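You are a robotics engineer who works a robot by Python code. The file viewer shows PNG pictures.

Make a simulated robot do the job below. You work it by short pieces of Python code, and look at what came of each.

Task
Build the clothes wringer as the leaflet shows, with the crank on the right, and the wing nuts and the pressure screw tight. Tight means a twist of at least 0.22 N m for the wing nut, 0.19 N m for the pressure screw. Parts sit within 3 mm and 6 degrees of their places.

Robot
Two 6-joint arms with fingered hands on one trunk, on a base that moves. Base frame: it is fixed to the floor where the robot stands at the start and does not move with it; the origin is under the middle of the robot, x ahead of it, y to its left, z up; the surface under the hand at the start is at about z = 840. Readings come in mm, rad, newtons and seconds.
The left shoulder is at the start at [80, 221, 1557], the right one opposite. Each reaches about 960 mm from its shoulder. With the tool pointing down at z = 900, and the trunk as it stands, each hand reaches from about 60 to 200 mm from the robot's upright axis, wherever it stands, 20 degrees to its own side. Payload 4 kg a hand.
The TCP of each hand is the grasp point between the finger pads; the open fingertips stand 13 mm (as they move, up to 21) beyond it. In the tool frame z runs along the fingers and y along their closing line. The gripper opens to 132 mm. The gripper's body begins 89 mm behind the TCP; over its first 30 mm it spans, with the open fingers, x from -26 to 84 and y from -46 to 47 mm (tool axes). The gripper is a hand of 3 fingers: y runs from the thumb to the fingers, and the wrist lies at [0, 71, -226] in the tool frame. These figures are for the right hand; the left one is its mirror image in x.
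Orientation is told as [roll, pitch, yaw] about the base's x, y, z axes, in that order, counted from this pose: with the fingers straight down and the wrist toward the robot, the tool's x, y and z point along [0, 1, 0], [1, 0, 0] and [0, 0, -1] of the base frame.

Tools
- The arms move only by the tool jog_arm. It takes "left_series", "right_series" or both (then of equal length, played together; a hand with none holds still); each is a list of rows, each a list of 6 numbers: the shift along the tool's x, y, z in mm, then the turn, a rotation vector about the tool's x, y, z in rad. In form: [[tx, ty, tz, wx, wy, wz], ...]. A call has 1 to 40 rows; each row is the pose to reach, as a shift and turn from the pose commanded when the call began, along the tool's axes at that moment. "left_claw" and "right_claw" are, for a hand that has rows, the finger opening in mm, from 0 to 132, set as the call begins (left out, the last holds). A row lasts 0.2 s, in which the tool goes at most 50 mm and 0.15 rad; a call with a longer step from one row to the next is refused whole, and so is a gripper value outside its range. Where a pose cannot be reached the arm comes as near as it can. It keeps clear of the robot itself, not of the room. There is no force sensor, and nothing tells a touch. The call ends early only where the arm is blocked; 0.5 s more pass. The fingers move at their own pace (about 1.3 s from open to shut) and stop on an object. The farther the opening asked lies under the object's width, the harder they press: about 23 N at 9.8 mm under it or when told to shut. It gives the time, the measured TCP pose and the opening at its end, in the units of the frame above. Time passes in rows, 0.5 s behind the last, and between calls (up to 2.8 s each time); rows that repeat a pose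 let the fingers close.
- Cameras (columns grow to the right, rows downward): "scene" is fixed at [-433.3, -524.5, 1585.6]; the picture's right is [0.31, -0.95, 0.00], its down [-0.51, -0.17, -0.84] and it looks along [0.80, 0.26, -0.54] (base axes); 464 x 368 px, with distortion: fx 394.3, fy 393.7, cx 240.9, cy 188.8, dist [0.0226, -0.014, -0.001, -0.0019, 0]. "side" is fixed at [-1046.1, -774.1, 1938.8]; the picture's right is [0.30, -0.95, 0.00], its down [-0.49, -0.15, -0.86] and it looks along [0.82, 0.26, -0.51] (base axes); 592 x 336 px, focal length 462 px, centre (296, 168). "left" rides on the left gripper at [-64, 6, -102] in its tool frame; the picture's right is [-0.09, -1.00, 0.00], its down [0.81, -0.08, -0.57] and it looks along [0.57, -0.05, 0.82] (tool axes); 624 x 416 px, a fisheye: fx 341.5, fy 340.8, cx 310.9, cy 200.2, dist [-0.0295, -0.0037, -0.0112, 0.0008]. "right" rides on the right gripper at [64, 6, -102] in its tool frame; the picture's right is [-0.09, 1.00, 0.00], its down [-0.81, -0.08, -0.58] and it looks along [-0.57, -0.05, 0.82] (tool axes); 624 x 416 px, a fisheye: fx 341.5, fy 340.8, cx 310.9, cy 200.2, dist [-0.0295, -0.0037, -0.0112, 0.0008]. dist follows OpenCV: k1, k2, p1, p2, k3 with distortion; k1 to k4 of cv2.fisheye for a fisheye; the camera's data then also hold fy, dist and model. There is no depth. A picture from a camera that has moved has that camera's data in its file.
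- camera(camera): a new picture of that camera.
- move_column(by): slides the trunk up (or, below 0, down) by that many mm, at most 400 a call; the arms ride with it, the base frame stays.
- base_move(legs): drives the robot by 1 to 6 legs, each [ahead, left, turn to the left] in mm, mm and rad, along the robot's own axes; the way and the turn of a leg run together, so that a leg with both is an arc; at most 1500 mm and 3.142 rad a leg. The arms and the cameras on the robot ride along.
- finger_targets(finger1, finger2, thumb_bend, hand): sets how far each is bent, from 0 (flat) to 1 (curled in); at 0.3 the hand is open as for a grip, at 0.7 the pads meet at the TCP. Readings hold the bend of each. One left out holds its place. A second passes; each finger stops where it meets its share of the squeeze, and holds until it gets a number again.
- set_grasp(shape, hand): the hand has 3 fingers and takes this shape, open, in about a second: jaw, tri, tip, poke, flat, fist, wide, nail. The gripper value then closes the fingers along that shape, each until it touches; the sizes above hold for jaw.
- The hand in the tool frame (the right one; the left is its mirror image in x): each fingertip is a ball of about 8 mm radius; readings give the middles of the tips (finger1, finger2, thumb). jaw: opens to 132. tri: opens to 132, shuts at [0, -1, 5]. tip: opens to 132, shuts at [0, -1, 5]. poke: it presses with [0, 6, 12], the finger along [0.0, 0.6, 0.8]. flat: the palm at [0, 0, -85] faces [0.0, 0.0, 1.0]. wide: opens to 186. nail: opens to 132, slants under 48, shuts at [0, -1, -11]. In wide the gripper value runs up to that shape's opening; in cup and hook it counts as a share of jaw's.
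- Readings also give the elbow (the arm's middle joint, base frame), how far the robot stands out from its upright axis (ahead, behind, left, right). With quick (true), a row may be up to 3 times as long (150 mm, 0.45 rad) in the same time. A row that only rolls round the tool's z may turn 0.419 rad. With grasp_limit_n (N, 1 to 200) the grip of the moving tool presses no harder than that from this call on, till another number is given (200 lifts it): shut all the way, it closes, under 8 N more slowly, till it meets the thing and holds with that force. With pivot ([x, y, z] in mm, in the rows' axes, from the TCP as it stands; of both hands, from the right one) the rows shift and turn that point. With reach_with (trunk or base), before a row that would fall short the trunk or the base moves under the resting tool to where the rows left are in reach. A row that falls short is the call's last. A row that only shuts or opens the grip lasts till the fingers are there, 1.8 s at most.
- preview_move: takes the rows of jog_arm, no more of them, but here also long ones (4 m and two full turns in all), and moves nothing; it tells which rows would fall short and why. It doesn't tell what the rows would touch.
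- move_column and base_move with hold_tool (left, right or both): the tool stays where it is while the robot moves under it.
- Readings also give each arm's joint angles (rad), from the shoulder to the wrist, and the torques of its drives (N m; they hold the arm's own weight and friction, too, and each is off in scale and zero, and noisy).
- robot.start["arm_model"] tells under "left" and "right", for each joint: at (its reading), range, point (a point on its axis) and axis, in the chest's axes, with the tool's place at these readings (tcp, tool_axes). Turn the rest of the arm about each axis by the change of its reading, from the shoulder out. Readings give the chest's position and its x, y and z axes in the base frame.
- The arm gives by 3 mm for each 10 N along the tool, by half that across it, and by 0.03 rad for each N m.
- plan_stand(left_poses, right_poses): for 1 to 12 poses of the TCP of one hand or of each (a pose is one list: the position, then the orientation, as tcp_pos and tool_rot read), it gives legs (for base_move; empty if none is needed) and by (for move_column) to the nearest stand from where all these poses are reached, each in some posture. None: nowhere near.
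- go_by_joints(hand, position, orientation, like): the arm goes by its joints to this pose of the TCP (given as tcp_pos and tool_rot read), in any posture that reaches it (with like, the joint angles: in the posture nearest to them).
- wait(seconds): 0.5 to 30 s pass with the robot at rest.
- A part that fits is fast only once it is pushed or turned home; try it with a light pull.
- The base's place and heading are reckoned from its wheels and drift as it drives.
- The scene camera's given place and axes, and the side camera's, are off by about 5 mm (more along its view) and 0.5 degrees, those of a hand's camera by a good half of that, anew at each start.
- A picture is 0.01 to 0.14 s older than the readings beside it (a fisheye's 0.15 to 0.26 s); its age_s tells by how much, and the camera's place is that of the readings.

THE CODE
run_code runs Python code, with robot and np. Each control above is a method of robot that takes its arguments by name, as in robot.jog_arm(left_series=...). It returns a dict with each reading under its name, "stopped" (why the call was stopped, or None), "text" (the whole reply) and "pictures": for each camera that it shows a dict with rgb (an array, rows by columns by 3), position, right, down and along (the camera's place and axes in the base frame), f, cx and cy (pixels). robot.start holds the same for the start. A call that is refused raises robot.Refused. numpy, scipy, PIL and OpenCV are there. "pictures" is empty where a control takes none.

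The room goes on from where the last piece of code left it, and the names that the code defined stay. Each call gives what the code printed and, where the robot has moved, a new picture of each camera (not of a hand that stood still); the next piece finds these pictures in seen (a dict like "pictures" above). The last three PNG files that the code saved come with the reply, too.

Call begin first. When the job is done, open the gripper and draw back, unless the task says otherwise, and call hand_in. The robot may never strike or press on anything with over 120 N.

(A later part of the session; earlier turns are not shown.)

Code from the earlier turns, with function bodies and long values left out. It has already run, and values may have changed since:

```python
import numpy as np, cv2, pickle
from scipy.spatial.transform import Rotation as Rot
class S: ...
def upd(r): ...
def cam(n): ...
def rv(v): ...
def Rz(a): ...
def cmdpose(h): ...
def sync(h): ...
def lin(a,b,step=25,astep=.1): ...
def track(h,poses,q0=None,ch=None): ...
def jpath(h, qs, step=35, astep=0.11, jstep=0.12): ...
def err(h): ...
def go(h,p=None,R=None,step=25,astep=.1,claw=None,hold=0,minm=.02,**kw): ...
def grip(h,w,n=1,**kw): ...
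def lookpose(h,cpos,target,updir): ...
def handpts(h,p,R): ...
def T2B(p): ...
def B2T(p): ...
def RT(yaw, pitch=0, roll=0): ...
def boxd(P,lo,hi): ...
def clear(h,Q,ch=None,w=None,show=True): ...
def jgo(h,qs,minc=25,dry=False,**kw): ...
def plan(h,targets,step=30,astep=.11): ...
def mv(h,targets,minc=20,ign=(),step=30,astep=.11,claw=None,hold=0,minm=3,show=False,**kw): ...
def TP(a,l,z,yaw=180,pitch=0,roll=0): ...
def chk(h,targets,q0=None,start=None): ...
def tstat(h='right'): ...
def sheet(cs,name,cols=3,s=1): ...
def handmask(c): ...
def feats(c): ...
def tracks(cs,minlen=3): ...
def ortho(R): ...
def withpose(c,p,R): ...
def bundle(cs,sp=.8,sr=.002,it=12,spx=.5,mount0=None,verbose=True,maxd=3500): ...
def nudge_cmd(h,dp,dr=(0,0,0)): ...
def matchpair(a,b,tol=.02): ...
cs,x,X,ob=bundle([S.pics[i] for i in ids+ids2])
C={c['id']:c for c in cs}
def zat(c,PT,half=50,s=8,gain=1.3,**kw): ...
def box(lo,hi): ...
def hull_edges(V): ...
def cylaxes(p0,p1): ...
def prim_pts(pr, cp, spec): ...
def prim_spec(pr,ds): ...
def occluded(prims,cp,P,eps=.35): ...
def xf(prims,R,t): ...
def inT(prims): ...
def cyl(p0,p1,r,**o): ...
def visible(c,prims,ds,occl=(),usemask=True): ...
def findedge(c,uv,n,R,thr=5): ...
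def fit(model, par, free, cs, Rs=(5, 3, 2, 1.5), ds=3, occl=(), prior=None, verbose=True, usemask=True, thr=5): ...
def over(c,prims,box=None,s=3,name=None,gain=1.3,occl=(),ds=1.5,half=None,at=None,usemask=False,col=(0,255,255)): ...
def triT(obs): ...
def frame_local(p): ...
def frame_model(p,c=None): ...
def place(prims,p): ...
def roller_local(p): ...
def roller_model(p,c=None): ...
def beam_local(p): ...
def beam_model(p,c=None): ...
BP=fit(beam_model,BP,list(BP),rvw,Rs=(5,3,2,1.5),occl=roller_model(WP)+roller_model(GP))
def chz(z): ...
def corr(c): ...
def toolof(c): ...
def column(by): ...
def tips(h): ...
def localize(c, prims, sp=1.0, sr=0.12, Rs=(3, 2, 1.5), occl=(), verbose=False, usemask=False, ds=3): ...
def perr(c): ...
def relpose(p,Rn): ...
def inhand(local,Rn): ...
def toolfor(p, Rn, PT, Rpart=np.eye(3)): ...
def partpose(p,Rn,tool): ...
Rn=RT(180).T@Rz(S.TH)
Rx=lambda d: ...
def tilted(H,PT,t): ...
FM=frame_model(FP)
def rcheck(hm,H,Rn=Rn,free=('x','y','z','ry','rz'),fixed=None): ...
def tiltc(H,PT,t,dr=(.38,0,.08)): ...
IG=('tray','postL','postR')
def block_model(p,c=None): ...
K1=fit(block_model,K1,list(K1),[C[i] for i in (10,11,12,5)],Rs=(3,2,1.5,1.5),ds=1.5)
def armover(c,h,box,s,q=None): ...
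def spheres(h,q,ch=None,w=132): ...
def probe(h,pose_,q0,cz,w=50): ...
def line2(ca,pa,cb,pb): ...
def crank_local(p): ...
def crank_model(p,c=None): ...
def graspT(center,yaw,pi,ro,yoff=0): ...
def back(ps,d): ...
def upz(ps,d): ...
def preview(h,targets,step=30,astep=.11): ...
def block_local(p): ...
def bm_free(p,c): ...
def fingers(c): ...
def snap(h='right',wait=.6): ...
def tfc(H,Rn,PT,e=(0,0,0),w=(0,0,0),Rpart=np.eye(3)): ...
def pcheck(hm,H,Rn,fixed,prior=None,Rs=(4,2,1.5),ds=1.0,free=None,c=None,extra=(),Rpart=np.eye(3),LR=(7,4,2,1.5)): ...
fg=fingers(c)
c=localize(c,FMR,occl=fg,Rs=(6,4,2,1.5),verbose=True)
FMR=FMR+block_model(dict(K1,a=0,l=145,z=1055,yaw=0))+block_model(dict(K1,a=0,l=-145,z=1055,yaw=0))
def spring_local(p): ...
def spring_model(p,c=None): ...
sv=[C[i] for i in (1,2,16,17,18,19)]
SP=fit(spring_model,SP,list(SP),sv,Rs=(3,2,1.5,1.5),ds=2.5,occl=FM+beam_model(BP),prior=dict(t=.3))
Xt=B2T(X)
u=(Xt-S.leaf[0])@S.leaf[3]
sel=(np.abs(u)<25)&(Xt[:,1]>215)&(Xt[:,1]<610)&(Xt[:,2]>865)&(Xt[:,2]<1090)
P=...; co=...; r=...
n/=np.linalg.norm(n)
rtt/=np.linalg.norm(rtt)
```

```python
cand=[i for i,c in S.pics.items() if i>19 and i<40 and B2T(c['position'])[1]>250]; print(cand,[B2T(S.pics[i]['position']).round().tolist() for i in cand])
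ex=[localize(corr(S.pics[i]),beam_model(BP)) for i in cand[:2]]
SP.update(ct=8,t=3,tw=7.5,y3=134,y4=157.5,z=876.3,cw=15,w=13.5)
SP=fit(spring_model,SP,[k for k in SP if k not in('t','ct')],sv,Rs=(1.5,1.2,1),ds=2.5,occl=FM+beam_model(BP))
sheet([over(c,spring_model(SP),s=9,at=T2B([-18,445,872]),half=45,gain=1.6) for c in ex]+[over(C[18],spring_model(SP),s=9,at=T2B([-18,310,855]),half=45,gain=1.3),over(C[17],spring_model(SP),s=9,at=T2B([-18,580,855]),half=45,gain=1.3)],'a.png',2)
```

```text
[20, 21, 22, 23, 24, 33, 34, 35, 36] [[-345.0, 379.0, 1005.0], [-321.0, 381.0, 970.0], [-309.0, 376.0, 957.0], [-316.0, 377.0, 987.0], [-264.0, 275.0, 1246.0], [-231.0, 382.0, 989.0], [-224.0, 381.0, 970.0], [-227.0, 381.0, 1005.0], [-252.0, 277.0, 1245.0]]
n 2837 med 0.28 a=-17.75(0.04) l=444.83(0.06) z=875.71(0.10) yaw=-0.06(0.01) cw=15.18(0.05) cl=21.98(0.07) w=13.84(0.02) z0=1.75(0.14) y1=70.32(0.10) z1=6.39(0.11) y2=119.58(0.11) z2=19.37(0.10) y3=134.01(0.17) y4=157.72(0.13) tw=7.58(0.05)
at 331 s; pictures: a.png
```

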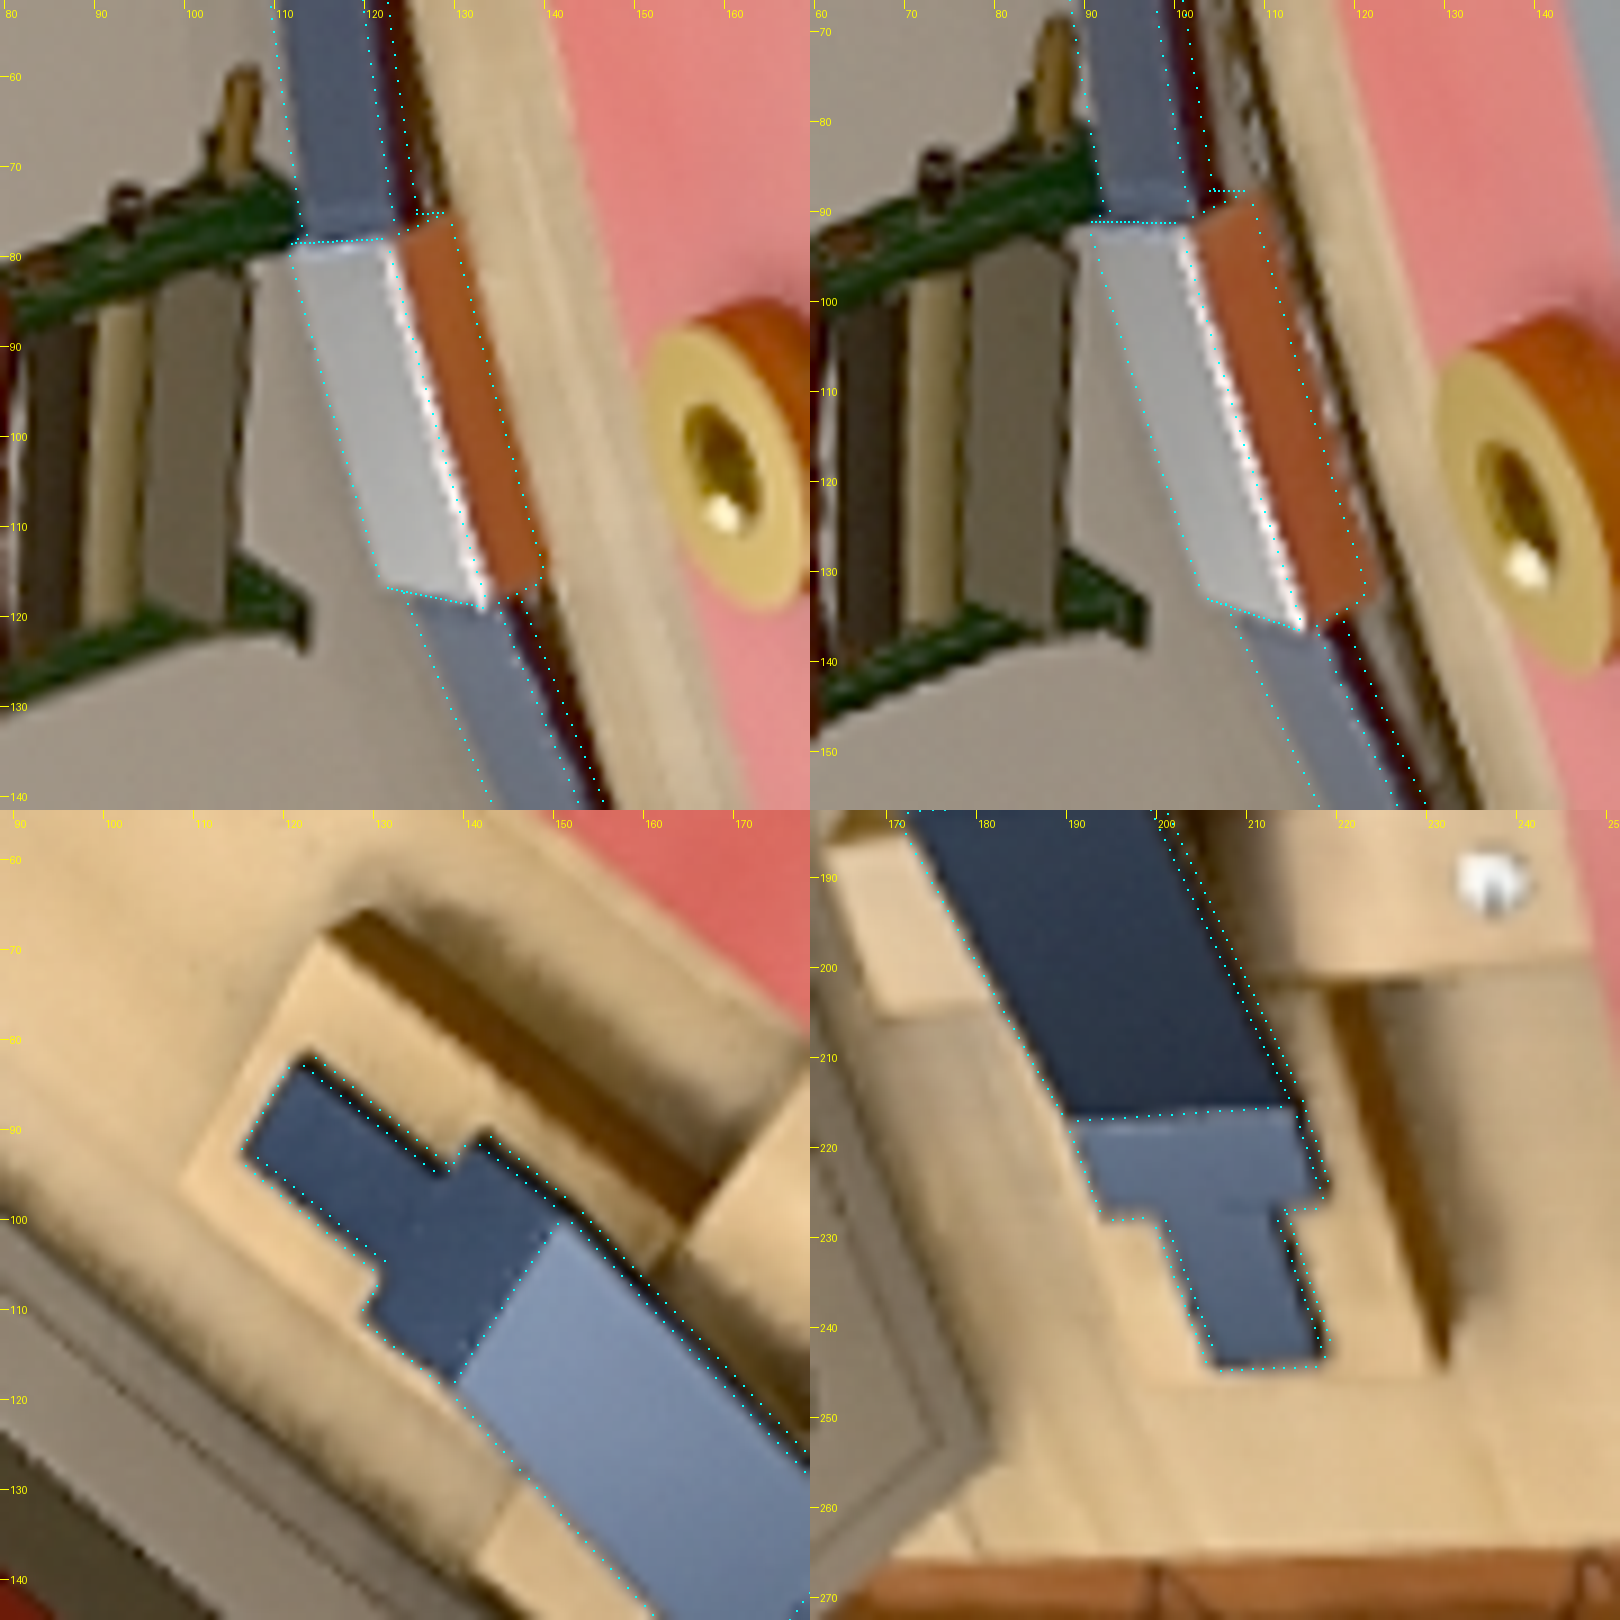

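```python
mv('right',[TP(-120,-60,1190,150,0,0),TP(-150,200,1200,170,0,0),TP(-120,400,1210,178,0,0)],step=30,claw=41,show=True)
column(-255); tstat(); tstat('left')
gs=graspT([SP['a'],SP['l'],871.5],180,0,0)
mv('right',[TP(-40,440,940,180),upz(gs,35)],step=15,show=True)
c=corr(snap()); fg=fingers(c); c=localize(c,beam_model(BP),occl=fg,verbose=True,Rs=(5,3,2,1.5)); e,w=perr(c); tstat()
S2=fit(spring_model,SP,['a','l','z','yaw'],[c],Rs=(4,2,1.5),ds=2,occl=fg,usemask=False)
over(c,spring_model(S2)+beam_model(BP),s=2.5,name='a.png',occl=fg)
```

```text
{'table': 308, 'parts': 309, 'postL': 95, 'postR': 36, 'tray': 234, 'rollers': 118, 'rack': 261, 'screw': 266, 'nuts': 306, 'crank': 262, 'table2': 427, 'leaf': 262, 'other': 206, 'lim': 14}
chest [-80.4, -165.6, 1331.6]
right t=341 T [-122.3   401.61  953.  ] err [-2.3   1.61 -2.  ] [ 0.05 -0.23 -0.37] w 41.6 q [-0.67  0.62  0.    1.45 -0.63 -1.69 -2.22] tau [ 1.82 20.9   2.28  9.23 -0.14  0.67 -0.13]
left t=341 T [-761.67  825.42 1011.5 ] err [2.79 0.05 4.72] [-0.21  0.07  0.1 ] w 132.1 q [ 1.41 -0.1   0.    2.22  0.01 -1.32 -0.  ] tau [-0.07  6.93  1.08  8.82 -0.07  0.62 -0.06]
{'table': 57, 'parts': 17, 'postL': 157, 'postR': 311, 'tray': 209, 'rollers': 173, 'rack': 319, 'screw': 164, 'nuts': 135, 'crank': 352, 'table2': 696, 'leaf': 25, 'other': 210, 'lim': 36}
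Traceback (most recent call last):
  File "code87", line 5, in <module>
    mv('right',[TP(-40,440,940,180),upz(gs,35)],step=15,show=True)
    ~~^^^^^^^^^^^^^^^^^^^^^^^^^^^^^^^^^^^^^^^^^^^^^^^^^^^^^^^^^^^^
Exception: too close {'parts': 18}
at 341 s; pictures: scene, right, left, side
```

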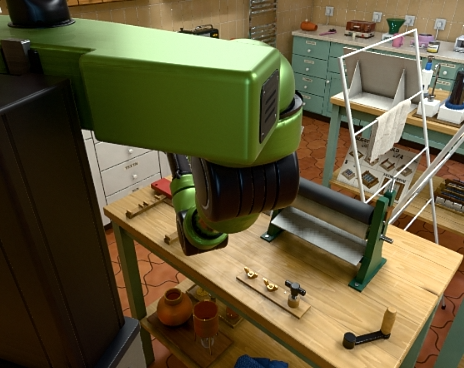

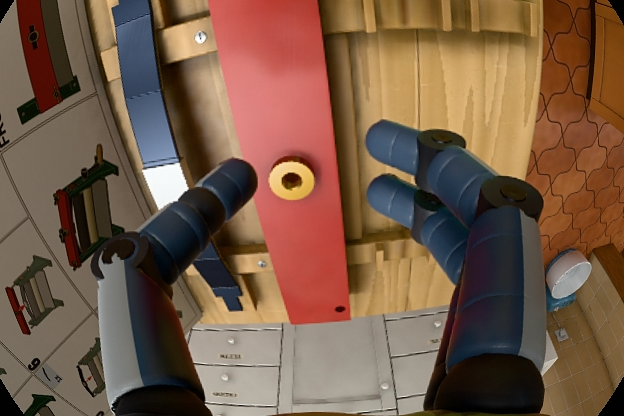

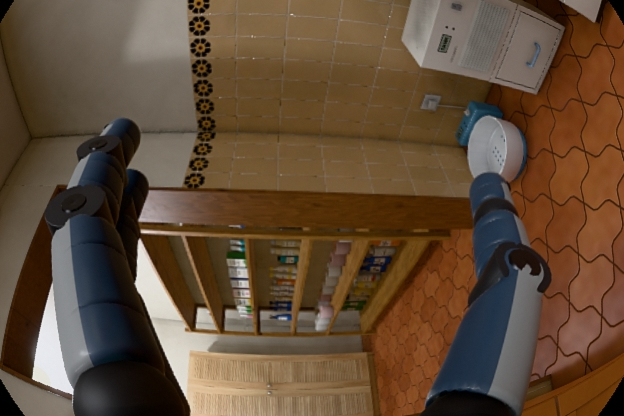

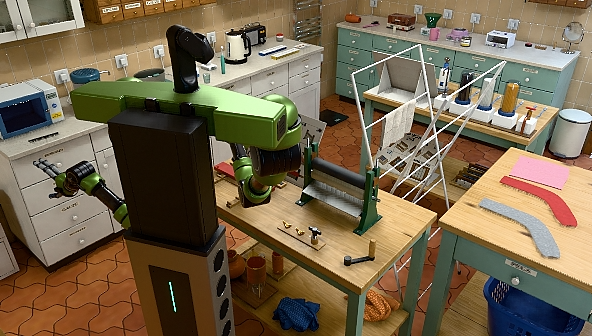

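```python
mv('right',[TP(-40,440,940,180),upz(gs,35)],step=15,minc=12)
c=corr(snap()); fg=fingers(c); c=localize(c,beam_model(BP),occl=fg,verbose=True,Rs=(5,3,2,1.5)); e,w=perr(c); tstat()
S2=fit(spring_model,SP,['a','l','z','yaw'],[c],Rs=(4,2,1.5),ds=2,occl=fg,usemask=False)
over(c,spring_model(S2)+beam_model(BP),s=2.5,name='a.png',occl=fg)
```

```text
n 84 med 0.38 x=0.06(0.12) y=0.22(0.13) z=0.72(0.18) rx=0.04(0.03) ry=0.01(0.03) rz=-0.01(0.02)
tool T [-19.16 444.2  908.33] minus cmd [-1.41 -0.63 -2.47] [-0.04 -0.05 -0.28]
right t=344 T [-17.98 443.57 910.5 ] err [-0.23 -1.26 -0.3 ] [-0.   -0.06 -0.14] w 41.6 q [-0.56  0.88  0.    0.85 -0.58 -1.33 -2.14] tau [ 1.29 25.84  2.37  9.78 -0.24  0.68 -0.04]
n 400 med 0.33 a=-18.15(0.02) l=445.21(0.09) z=874.13(0.12) yaw=-0.16(0.02)
at 344 s; pictures: scene, right, side, a.png
```

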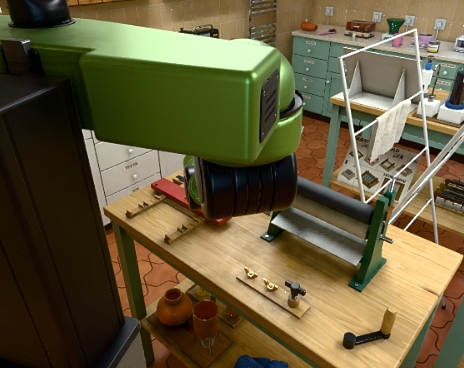

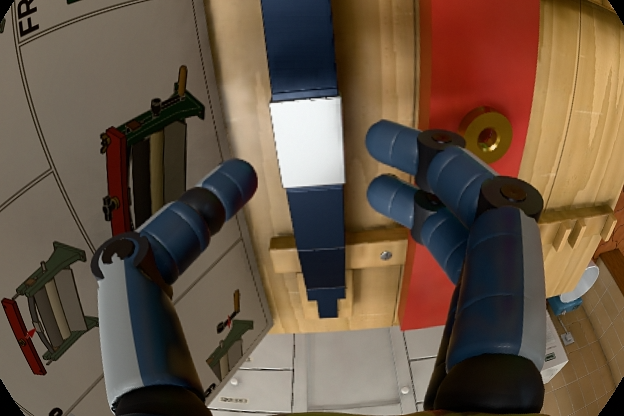

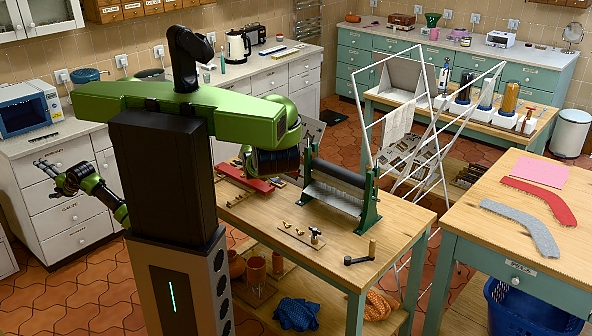

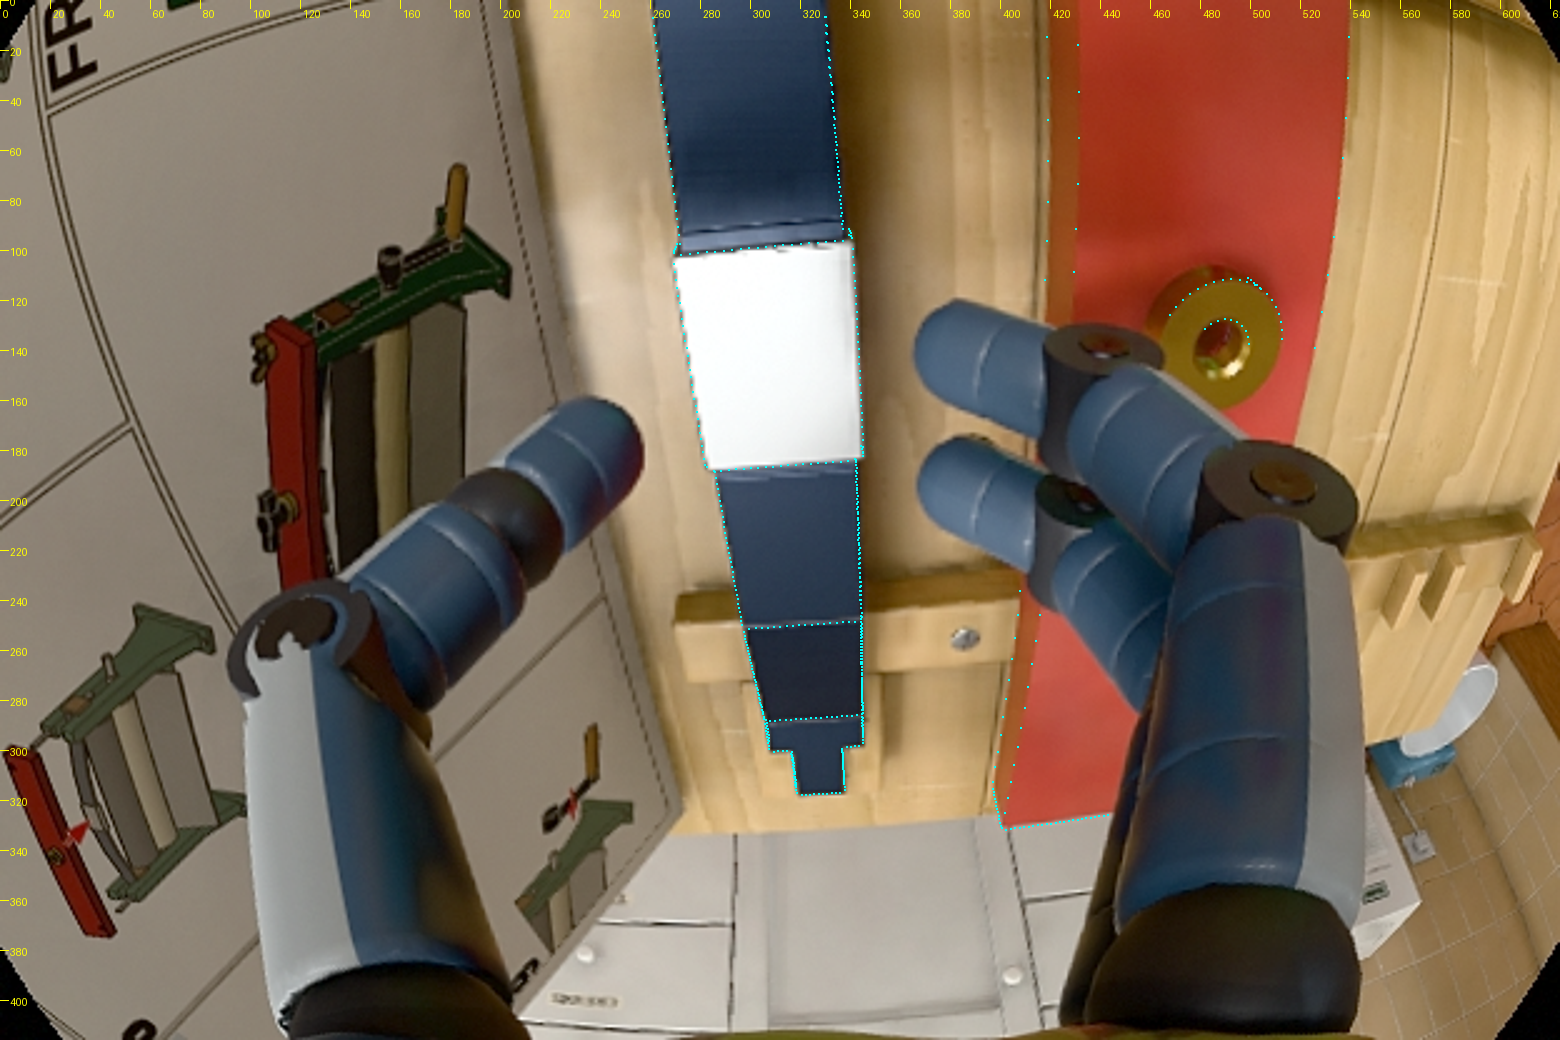

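```python
gs=TP(-16.9,445.6,875.9,180.1)
mv('right',gs,step=5,minc=4,ign=('parts',)); upd(robot.wait(seconds=.5)); tstat()
grip('right',21,2); print(S.r['right_fingertips'])
sm=inhand(spring_local(SP),Rn); c=corr(snap())
Hs=fit(sm,dict(x=0,y=0,z=-.5,rx=0,ry=0,rz=0),['x','y','z','rx','ry','rz'],[c],Rs=(6,4,2,1.5),ds=1.5,occl=fingers(c),usemask=False,prior=dict(rx=1.5))
mv('right',(gs[0]+Rz(S.TH)@[-4,0,30],gs[1]),step=5,minc=4,ign=('parts',)); c=corr(snap()); tstat(); print(S.r['right_fingertips'])
Hs=fit(sm,Hs,list(Hs),[c],Rs=(6,4,2,1.5),ds=1.5,occl=fingers(c),usemask=False,prior=dict(rx=1.5))
over(c,sm(Hs,c),(180,0,460,416),3,name='a.png',occl=fingers(c))
```

```text
right t=347 T [-17.24 445.63 874.6 ] err [-0.34  0.03 -1.3 ] [-0.   -0.06 -0.24] w 41.6 q [-0.56  0.89  0.    0.72 -0.6  -1.23 -2.08] tau [ 1.69 25.73  2.    9.78 -0.15  0.55 -0.06]
width 27.6 bend [0.62, 0.62, 0.62]
[[11.4, 22.2, 5.7], [-11.8, 22.0, 5.2], [0.3, -21.6, 2.5]]
n 475 med 0.32 x=1.32(0.08) y=1.15(0.03) z=-1.92(0.11) rx=1.19(0.20) ry=0.18(0.05) rz=-0.13(0.02)
right t=352 T [-21.6  446.14 903.6 ] err [-0.7   0.54 -2.3 ] [-0.   -0.06 -0.24] w 27.3 q [-0.57  0.88  0.    0.84 -0.58 -1.32 -2.13] tau [ 1.61 28.01  2.21 10.88 -0.4   0.71 -0.08]
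[[11.4, 22.2, 5.7], [-11.8, 22.0, 5.2], [0.0, -20.9, 3.9]]
n 474 med 0.35 x=1.34(0.08) y=1.08(0.03) z=-1.74(0.11) rx=1.17(0.21) ry=0.29(0.05) rz=0.05(0.02)
at 351 s; pictures: scene, right, side, a.png
```

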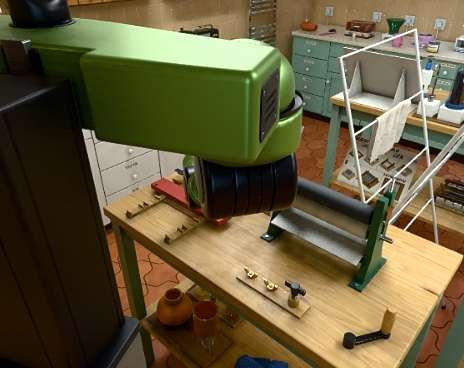

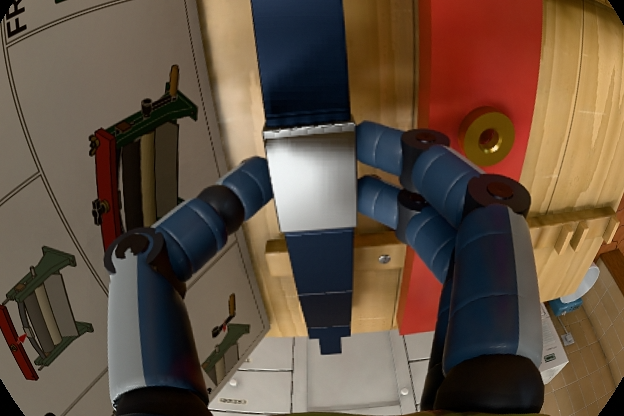

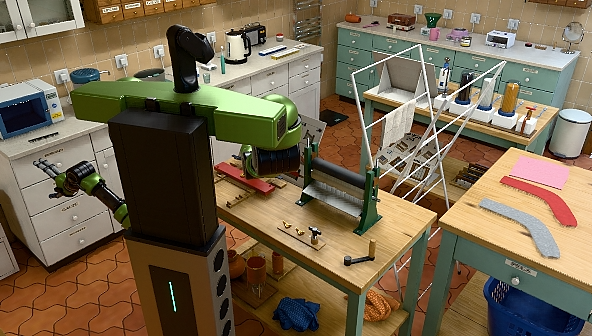

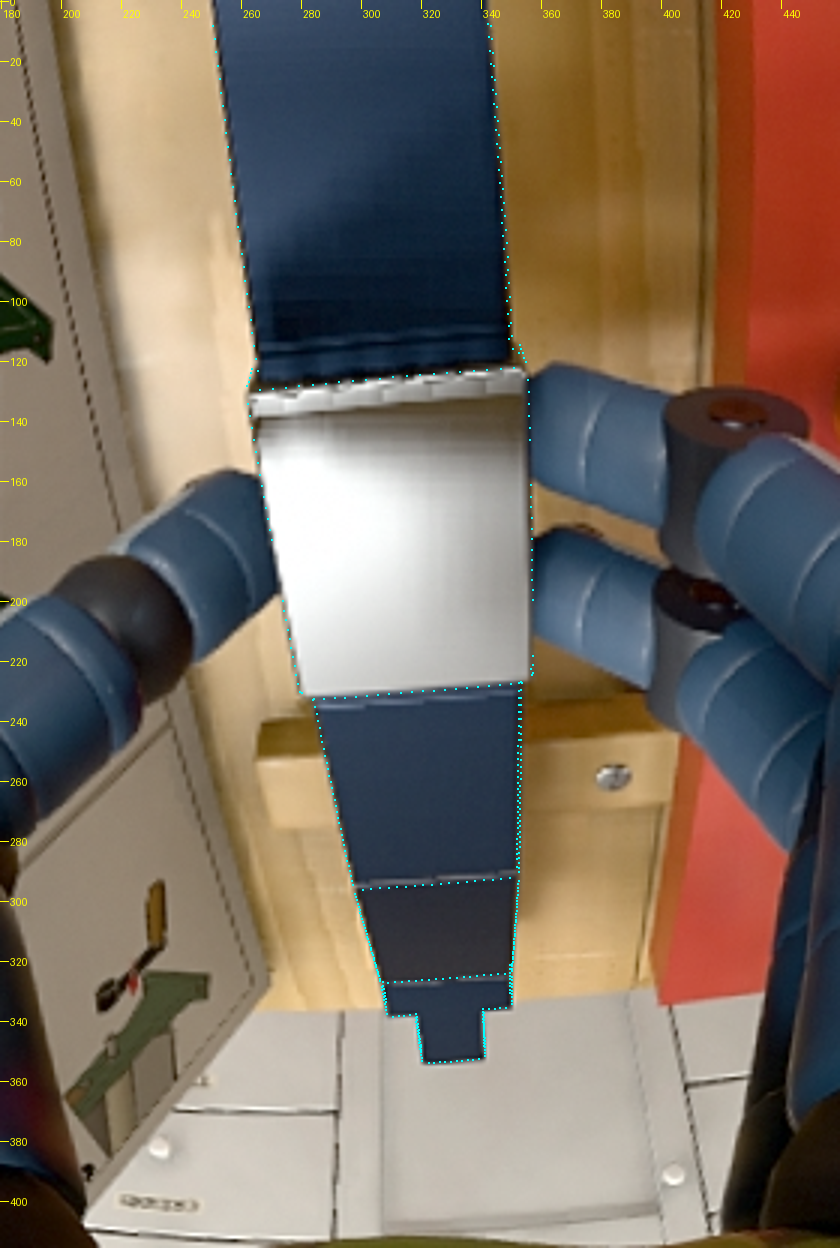

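```python
mv('right',[TP(-60,435,935,180),TP(-120,400,950,178)],step=15,minc=10,ign=('parts',)); column(255); tstat()
tg=[TP(-150,200,1190,172),TP(-100,20,1170,170),toolfor(Hs,Rn,[0,0,1160])]
chk('right',tg+[toolfor(Hs,Rn,[0,0,1078])]); preview('right',tg+[toolfor(Hs,Rn,[0,0,1078])])
mv('right',tg,step=25,astep=.06,minm=1)
c,Hs,P,Rp=pcheck(sm,Hs,Rn,FMR,ds=1.5)
over(c,sm(Hs,c)+FMR,(220,160,420,416),5,name='a.png',occl=fingers(c))
```

```text
chest [-78.8, -164.9, 1583.5]
right t=358 T [-120.08  400.28 1203.6 ] err [-0.08  0.28 -1.4 ] [ 0.11 -0.12 -0.03] w 27.4 q [-0.67  0.62  0.    1.45 -0.62 -1.68 -2.22] tau [ 1.93 23.59  2.18 10.07 -0.34  0.81 -0.03]
[-150.  200. 1190.] [-0.49  0.19  0.    2.08 -0.61 -1.82 -2.4 ] lim 18 postL 109
[-100.   20. 1170.] [-0.01 -0.01  0.    2.27 -0.37 -1.64 -2.69] lim 20 postL 82
[   1.04    1.35 1158.24] [ 0.17  0.19  0.    1.98 -0.15 -1.51 -2.94] lim 6 rollers 102
[   1.04    1.35 1076.24] [ 0.16  0.11  0.    1.83 -0.15 -1.28 -2.9 ] lim 7 rollers 20
every row is in reach
n 491 med 0.34 x=0.83(0.07) y=-0.07(0.03) z=-0.08(0.11) rx=-0.59(0.20) ry=-0.34(0.04) rz=0.08(0.02)
n 122 med 0.28 x=0.19(0.13) y=0.04(0.20) z=-0.19(0.18) rx=-0.01(0.03) ry=-0.02(0.03) rz=-0.01(0.03)
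tool T [  -0.13   -0.37 1156.  ] minus cmd [-1.17 -1.72 -2.24] [-0.06  0.12 -0.26]
part [  -0.06   -1.2  1156.08] rot deg [ 0.58  1.88 -0.29]
right t=364 T [   0.49   -0.16 1154.9 ] err [-0.56 -1.51 -3.34] [ 0.11  0.14 -0.25] w 26.3 q [ 0.17  0.18  0.    2.   -0.15 -1.51 -2.94] tau [ 2.   14.69  2.35 10.74  0.26  1.1  -0.07]
at 364 s; pictures: scene, right, left, side, a.png
```

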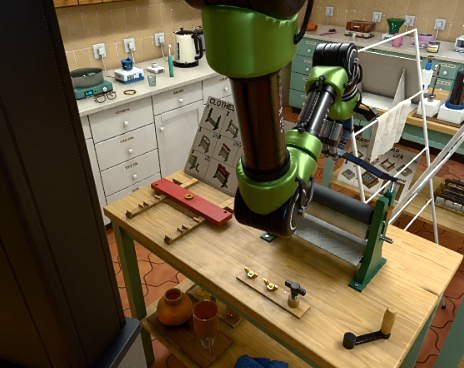

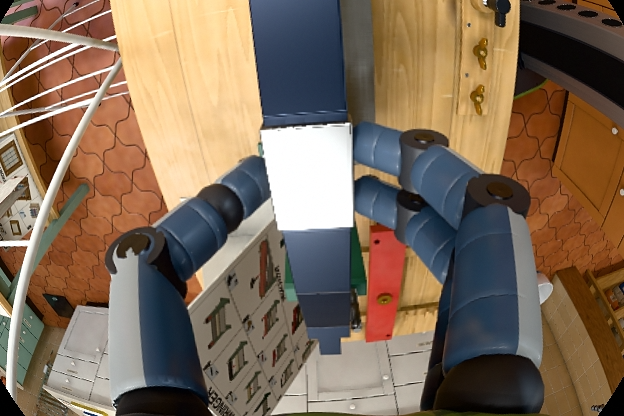

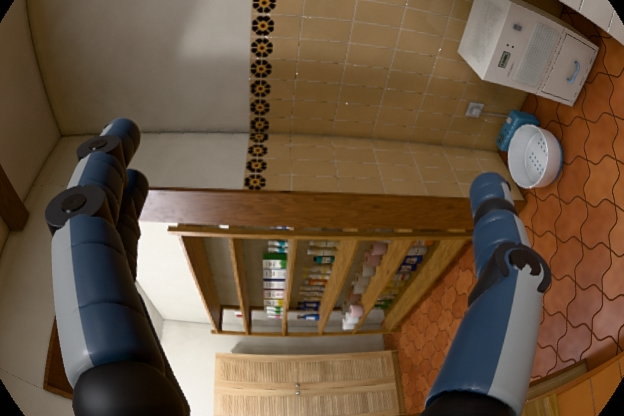

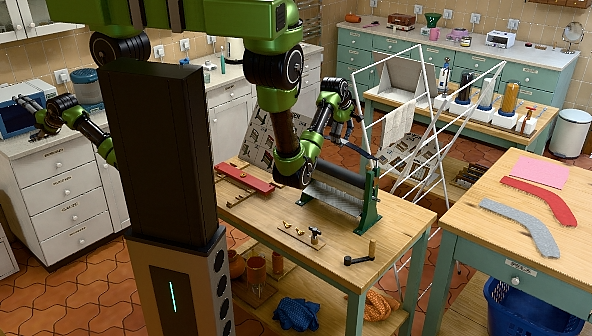

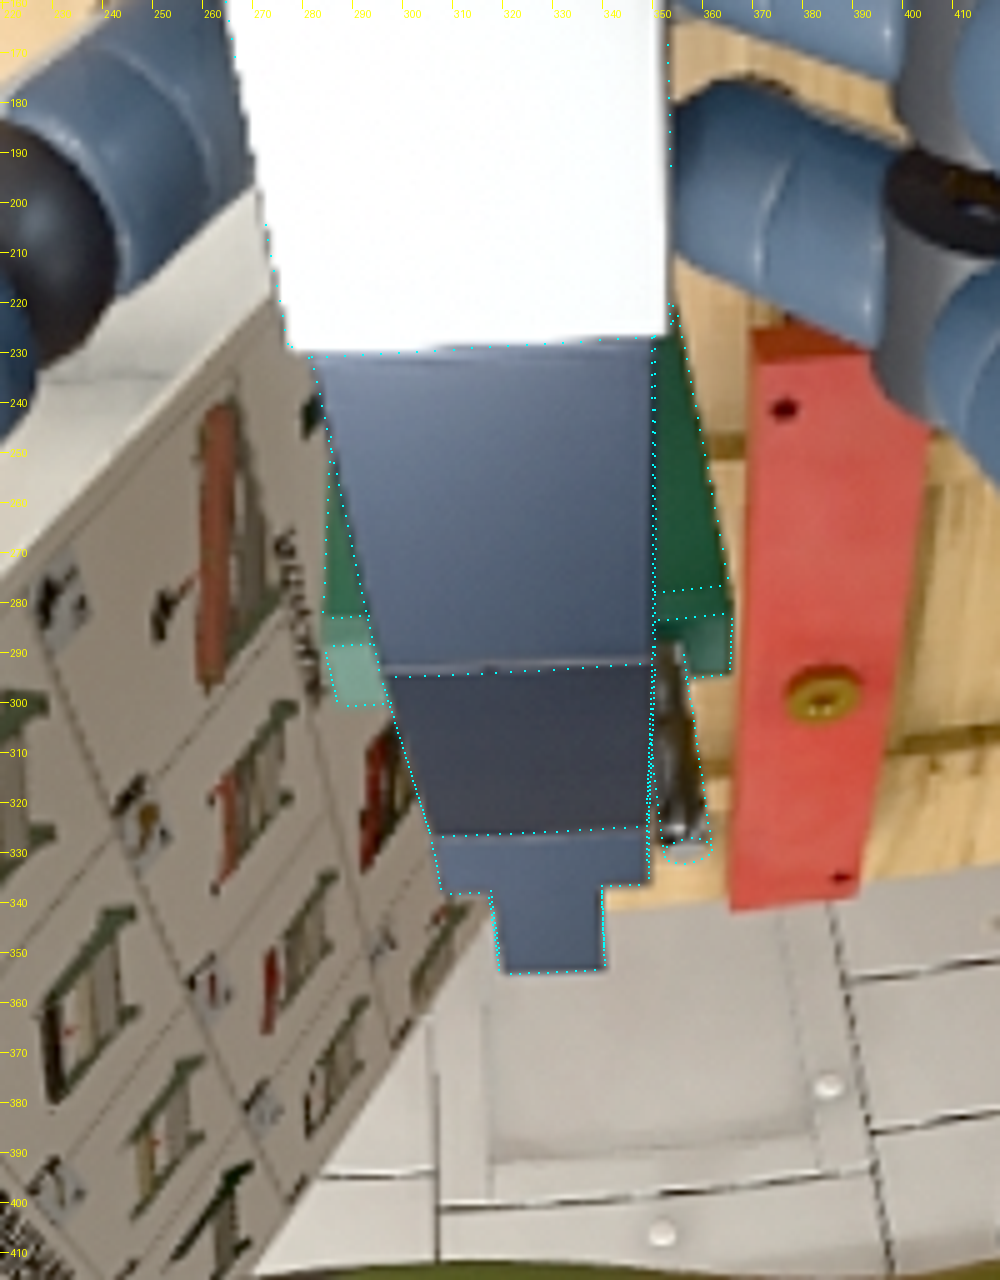

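```python
e0=np.array([-.9,-1.6,-2.6]); w0=np.array([0,.12,-.26]); Hs['rx']=0
mv('right',tfc(Hs,Rn,[0,0,1115],e0,w0),step=8,ign=IG+('rollers',),minm=1)
c,Hs,P,Rp=pcheck(sm,Hs,Rn,FMR,ds=1.5); rot=np.degrees(Rot.from_matrix(Rp).as_rotvec())
if abs(P[0])<1 and abs(P[1])<1.2 and abs(rot[2])<.3 and abs(rot[0])<.6:
    Hs['rx']*=.5
    mv('right',tfc(Hs,Rn,[0,0,1100],(e0+S.e)/2,(w0+S.w)/2),step=1.5,ign=IG+('rollers',),minm=1)
    c,H2,P,Rp=pcheck(sm,Hs,Rn,FMR,ds=1.5)
over(c,sm(Hs,c)+FMR,(220,260,420,416),6,name='a.png',occl=fingers(c))
```

```text
n 488 med 0.4 x=0.13(0.07) y=0.31(0.03) z=0.99(0.11) rx=0.62(0.20) ry=0.47(0.05) rz=-0.10(0.02)
n 214 med 0.34 x=0.76(0.11) y=0.19(0.20) z=-0.23(0.15) rx=0.00(0.03) ry=-0.05(0.03) rz=-0.01(0.03)
tool T [  -0.82    2.32 1115.35] minus cmd [-1.65 -0.11 -2.16] [ 0.08 -0.12  0.04]
part [  -1.12    2.18 1114.36] rot deg [-0.73 -0.86  0.49]
right t=367 T [   0.      3.23 1115.6 ] err [-0.83  0.8  -1.91] [ 0.06 -0.11  0.04] w 26.6 q [ 0.15  0.12  0.    1.94 -0.17 -1.37 -2.92] tau [ 2.04 13.82  2.39 10.84  0.19  1.23 -0.06]
at 367 s; pictures: scene, right, side, a.png
```

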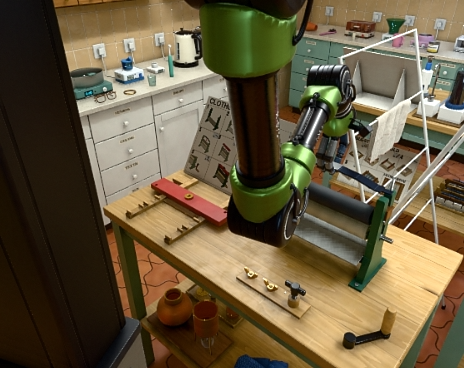

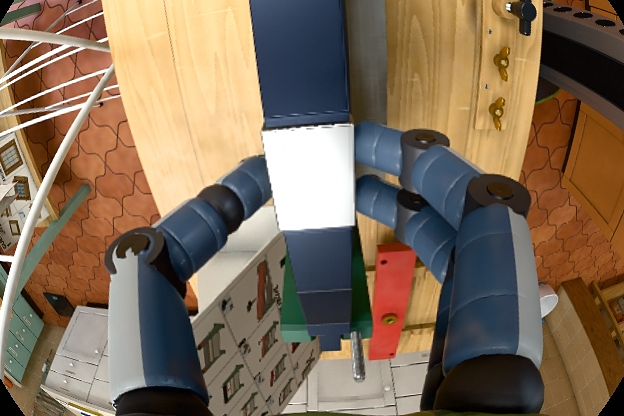

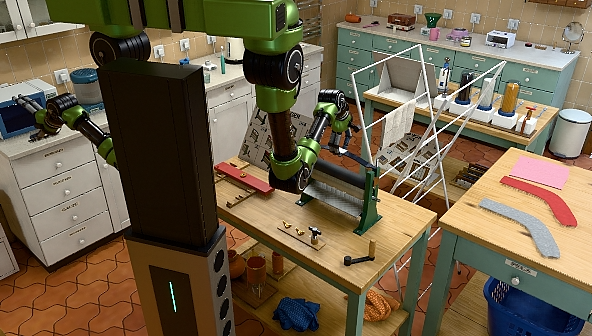

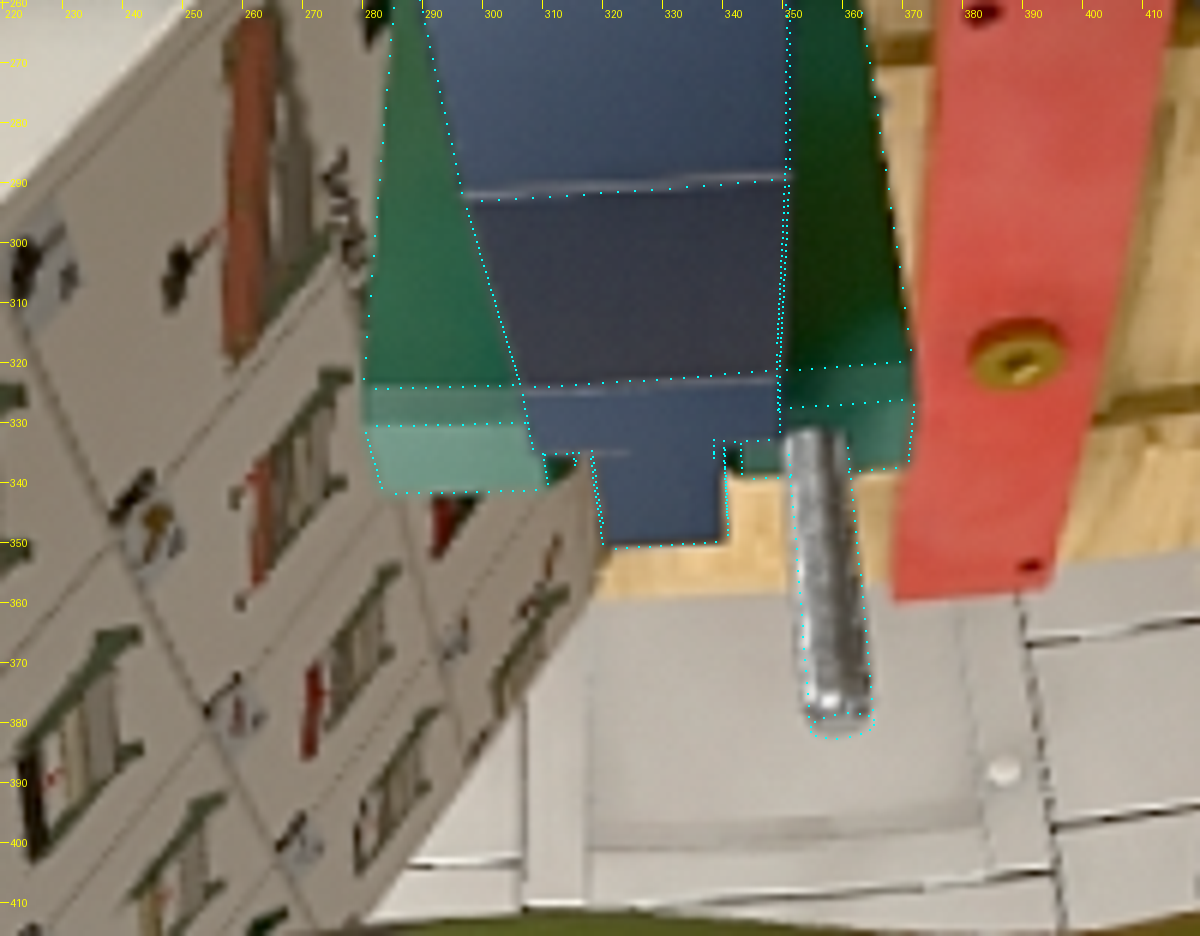

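```python
def shift(h,d,rot=(0,0,0),about=None):
    p,R=cmdpose(h); Rb=Rz(S.TH); Q=rv(Rb@np.radians(rot)); c0=p if about is None else T2B(about)
    return (c0+Q@(p-c0)+Rb@np.array(d,float),Q@R)
mv('right',shift('right',[1.0,-1.6,-1],(.4,0,-.42)),step=1,astep=.004,ign=IG+('rollers',),minm=1)
c,Hs,P,Rp=pcheck(sm,Hs,Rn,FMR,ds=1.5); rot=np.degrees(Rot.from_matrix(Rp).as_rotvec())
if abs(P[0])+abs(rot[2])*2.5<2 and abs(P[1])<1.5:
    mv('right',shift('right',[-P[0]*.6,-P[1]*.5,-13],(0,0,-rot[2]*.6)),step=1.5,ign=IG+('rollers',),minm=1)
    c,Hs,P,Rp=pcheck(sm,Hs,Rn,FMR,ds=1.5)
over(c,sm(Hs,c)+FMR,(220,260,420,416),6,name='a.png',occl=fingers(c))
```

```text
n 490 med 0.43 x=0.24(0.07) y=0.16(0.03) z=0.77(0.11) rx=-0.53(0.21) ry=0.19(0.05) rz=-0.07(0.02)
n 224 med 0.29 x=0.16(0.11) y=0.07(0.19) z=-0.25(0.15) rx=-0.01(0.03) ry=-0.02(0.03) rz=0.02(0.02)
tool T [   0.81    0.9  1114.09] minus cmd [-1.02  0.07 -2.42] [-0.44 -0.05  0.02]
part [   0.65    0.65 1113.32] rot deg [-0.57  0.35  0.01]
right t=368 T [   1.09    0.21 1113.9 ] err [-0.74 -0.62 -2.61] [-0.4  -0.05  0.06] w 27.0 q [ 0.15  0.12  0.    1.93 -0.17 -1.37 -2.91] tau [ 1.86 13.75  2.25 10.67  0.17  1.14 -0.08]
n 489 med 0.35 x=0.01(0.07) y=-0.00(0.03) z=1.24(0.11) rx=-0.87(0.20) ry=0.04(0.04) rz=-0.02(0.02)
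n 268 med 0.29 x=-0.11(0.11) y=0.15(0.19) z=-0.10(0.14) rx=0.00(0.03) ry=-0.01(0.02) rz=0.02(0.02)
tool T [  -0.03    1.08 1101.05] minus cmd [-1.47  0.58 -2.46] [-0.42 -0.05  0.03]
part [  -0.02    1.06 1099.81] rot deg [-0.41  0.69 -0.04]
right t=371 T [  -1.08    1.45 1101.8 ] err [-2.52  0.95 -1.71] [-0.4  -0.05  0.06] w 27.0 q [ 0.15  0.1   0.    1.91 -0.17 -1.33 -2.91] tau [ 1.78 13.63  2.47 11.    0.19  1.19 -0.1 ]
at 371 s; pictures: scene, right, side, a.png
```

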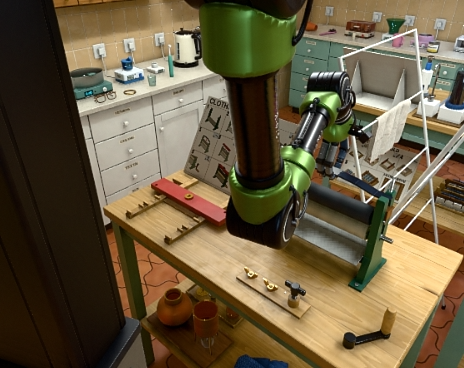

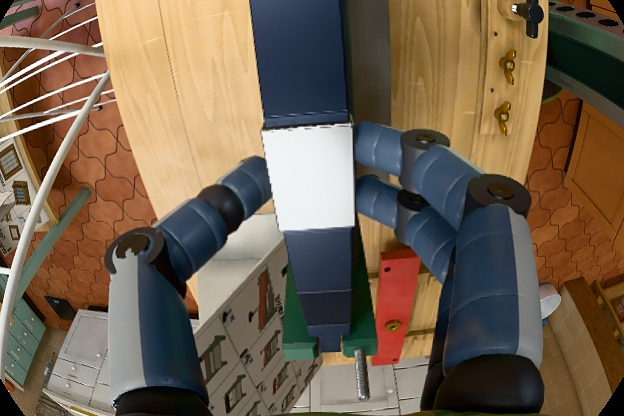

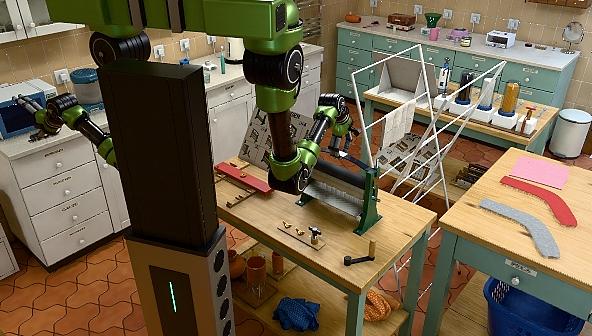

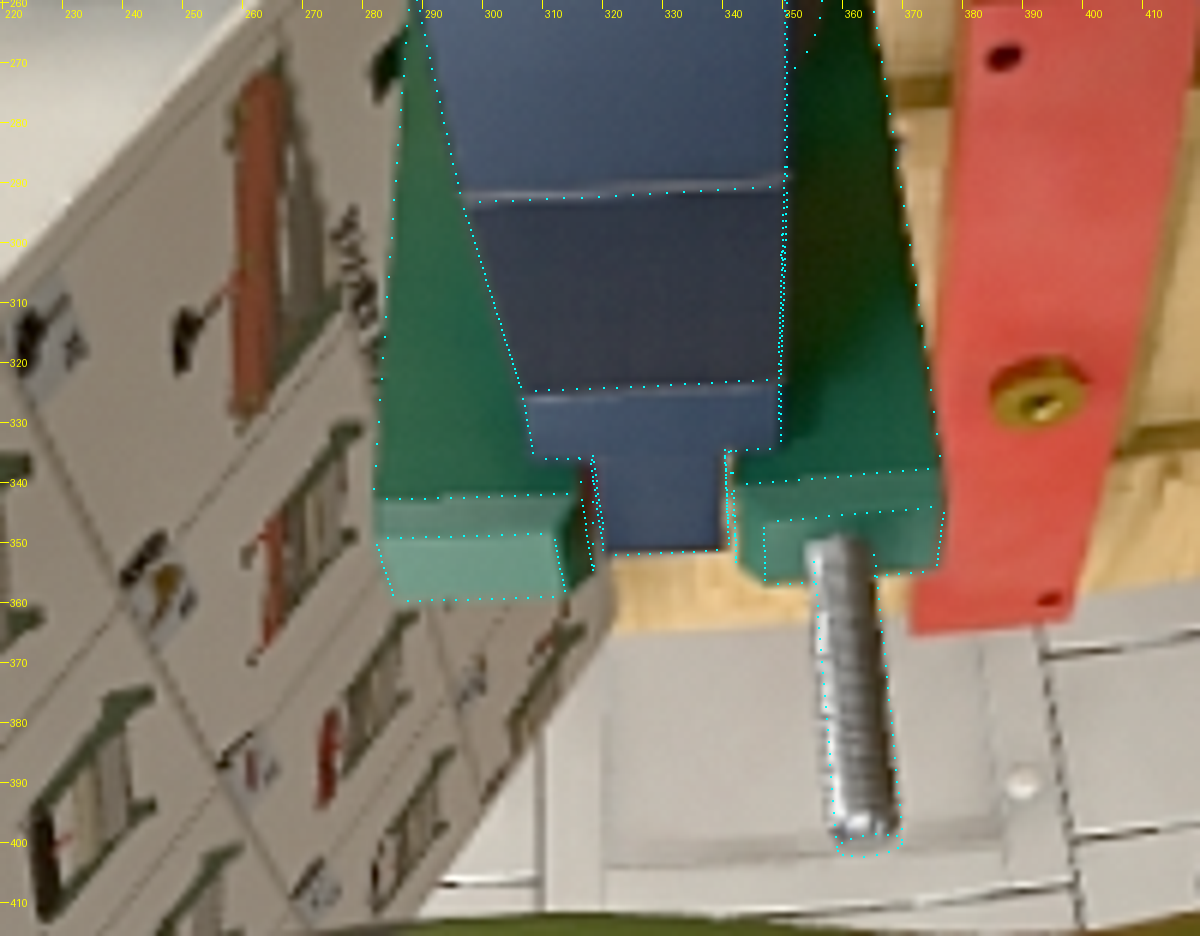

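```python
mv('right',shift('right',[0,-.6,-22.5],(.3,0,0)),step=2.5,ign=IG+('rollers',),minm=1)
c,Hs,P,Rp=pcheck(sm,Hs,Rn,FMR,ds=1.5)
grip('right',46,2)
mv('right',[shift('right',[0,0,30]),TP(-20,0,1160,175,0,0)],step=10,ign=IG+('rollers',),minm=1)
c=corr(snap()); fg=fingers(c); S1=dict(SP,a=0,l=0,z=1077.5,yaw=0,ta=0,tl=0)
c=localize(c,FMR,occl=fg+spring_model(S1),Rs=(6,4,2,1.5),verbose=True); perr(c)
S1=fit(spring_model,S1,['a','l','z','yaw','ta'],[c],Rs=(4,2,1.5),ds=1.5,occl=fg+FM,usemask=False)
over(c,FMR+spring_model(S1),(200,0,440,360),3.5,name='a.png',occl=fg)
```

```text
n 461 med 0.31 x=-0.01(0.08) y=0.07(0.03) z=1.18(0.12) rx=0.02(0.20) ry=-0.11(0.05) rz=-0.04(0.02)
n 341 med 0.39 x=1.02(0.10) y=0.69(0.19) z=0.27(0.13) rx=0.04(0.03) ry=-0.06(0.03) rz=-0.02(0.02)
tool T [  -0.22   -0.68 1078.85] minus cmd [-1.66 -0.58 -2.16] [-0.06  0.04 -0.03]
part [  -0.29   -0.67 1077.67] rot deg [ 0.41 -0.1  -0.07]
right t=374 T [  -0.32   -0.07 1078.9 ] err [-1.75  0.03 -2.11] [-0.01 -0.05 -0.05] w 27.0 q [ 0.16  0.08  0.    1.87 -0.16 -1.27 -2.9 ] tau [ 1.91 12.97  2.16 10.58  0.2   1.12 -0.09]
width 45.7 bend [0.56, 0.56, 0.56]
n 364 med 0.27 x=0.39(0.12) y=0.36(0.19) z=0.21(0.17) rx=0.03(0.03) ry=-0.03(0.02) rz=-0.00(0.02)
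tool T [ -21.35    1.19 1156.95] minus cmd [-1.35  1.19 -3.05] [ 0.16 -0.05 -0.1 ]
n 548 med 0.32 a=0.55(0.05) l=0.54(0.10) z=1075.17(0.27) yaw=-0.03(0.03) ta=1.05(0.09)
at 378 s; pictures: scene, right, side, a.png
```

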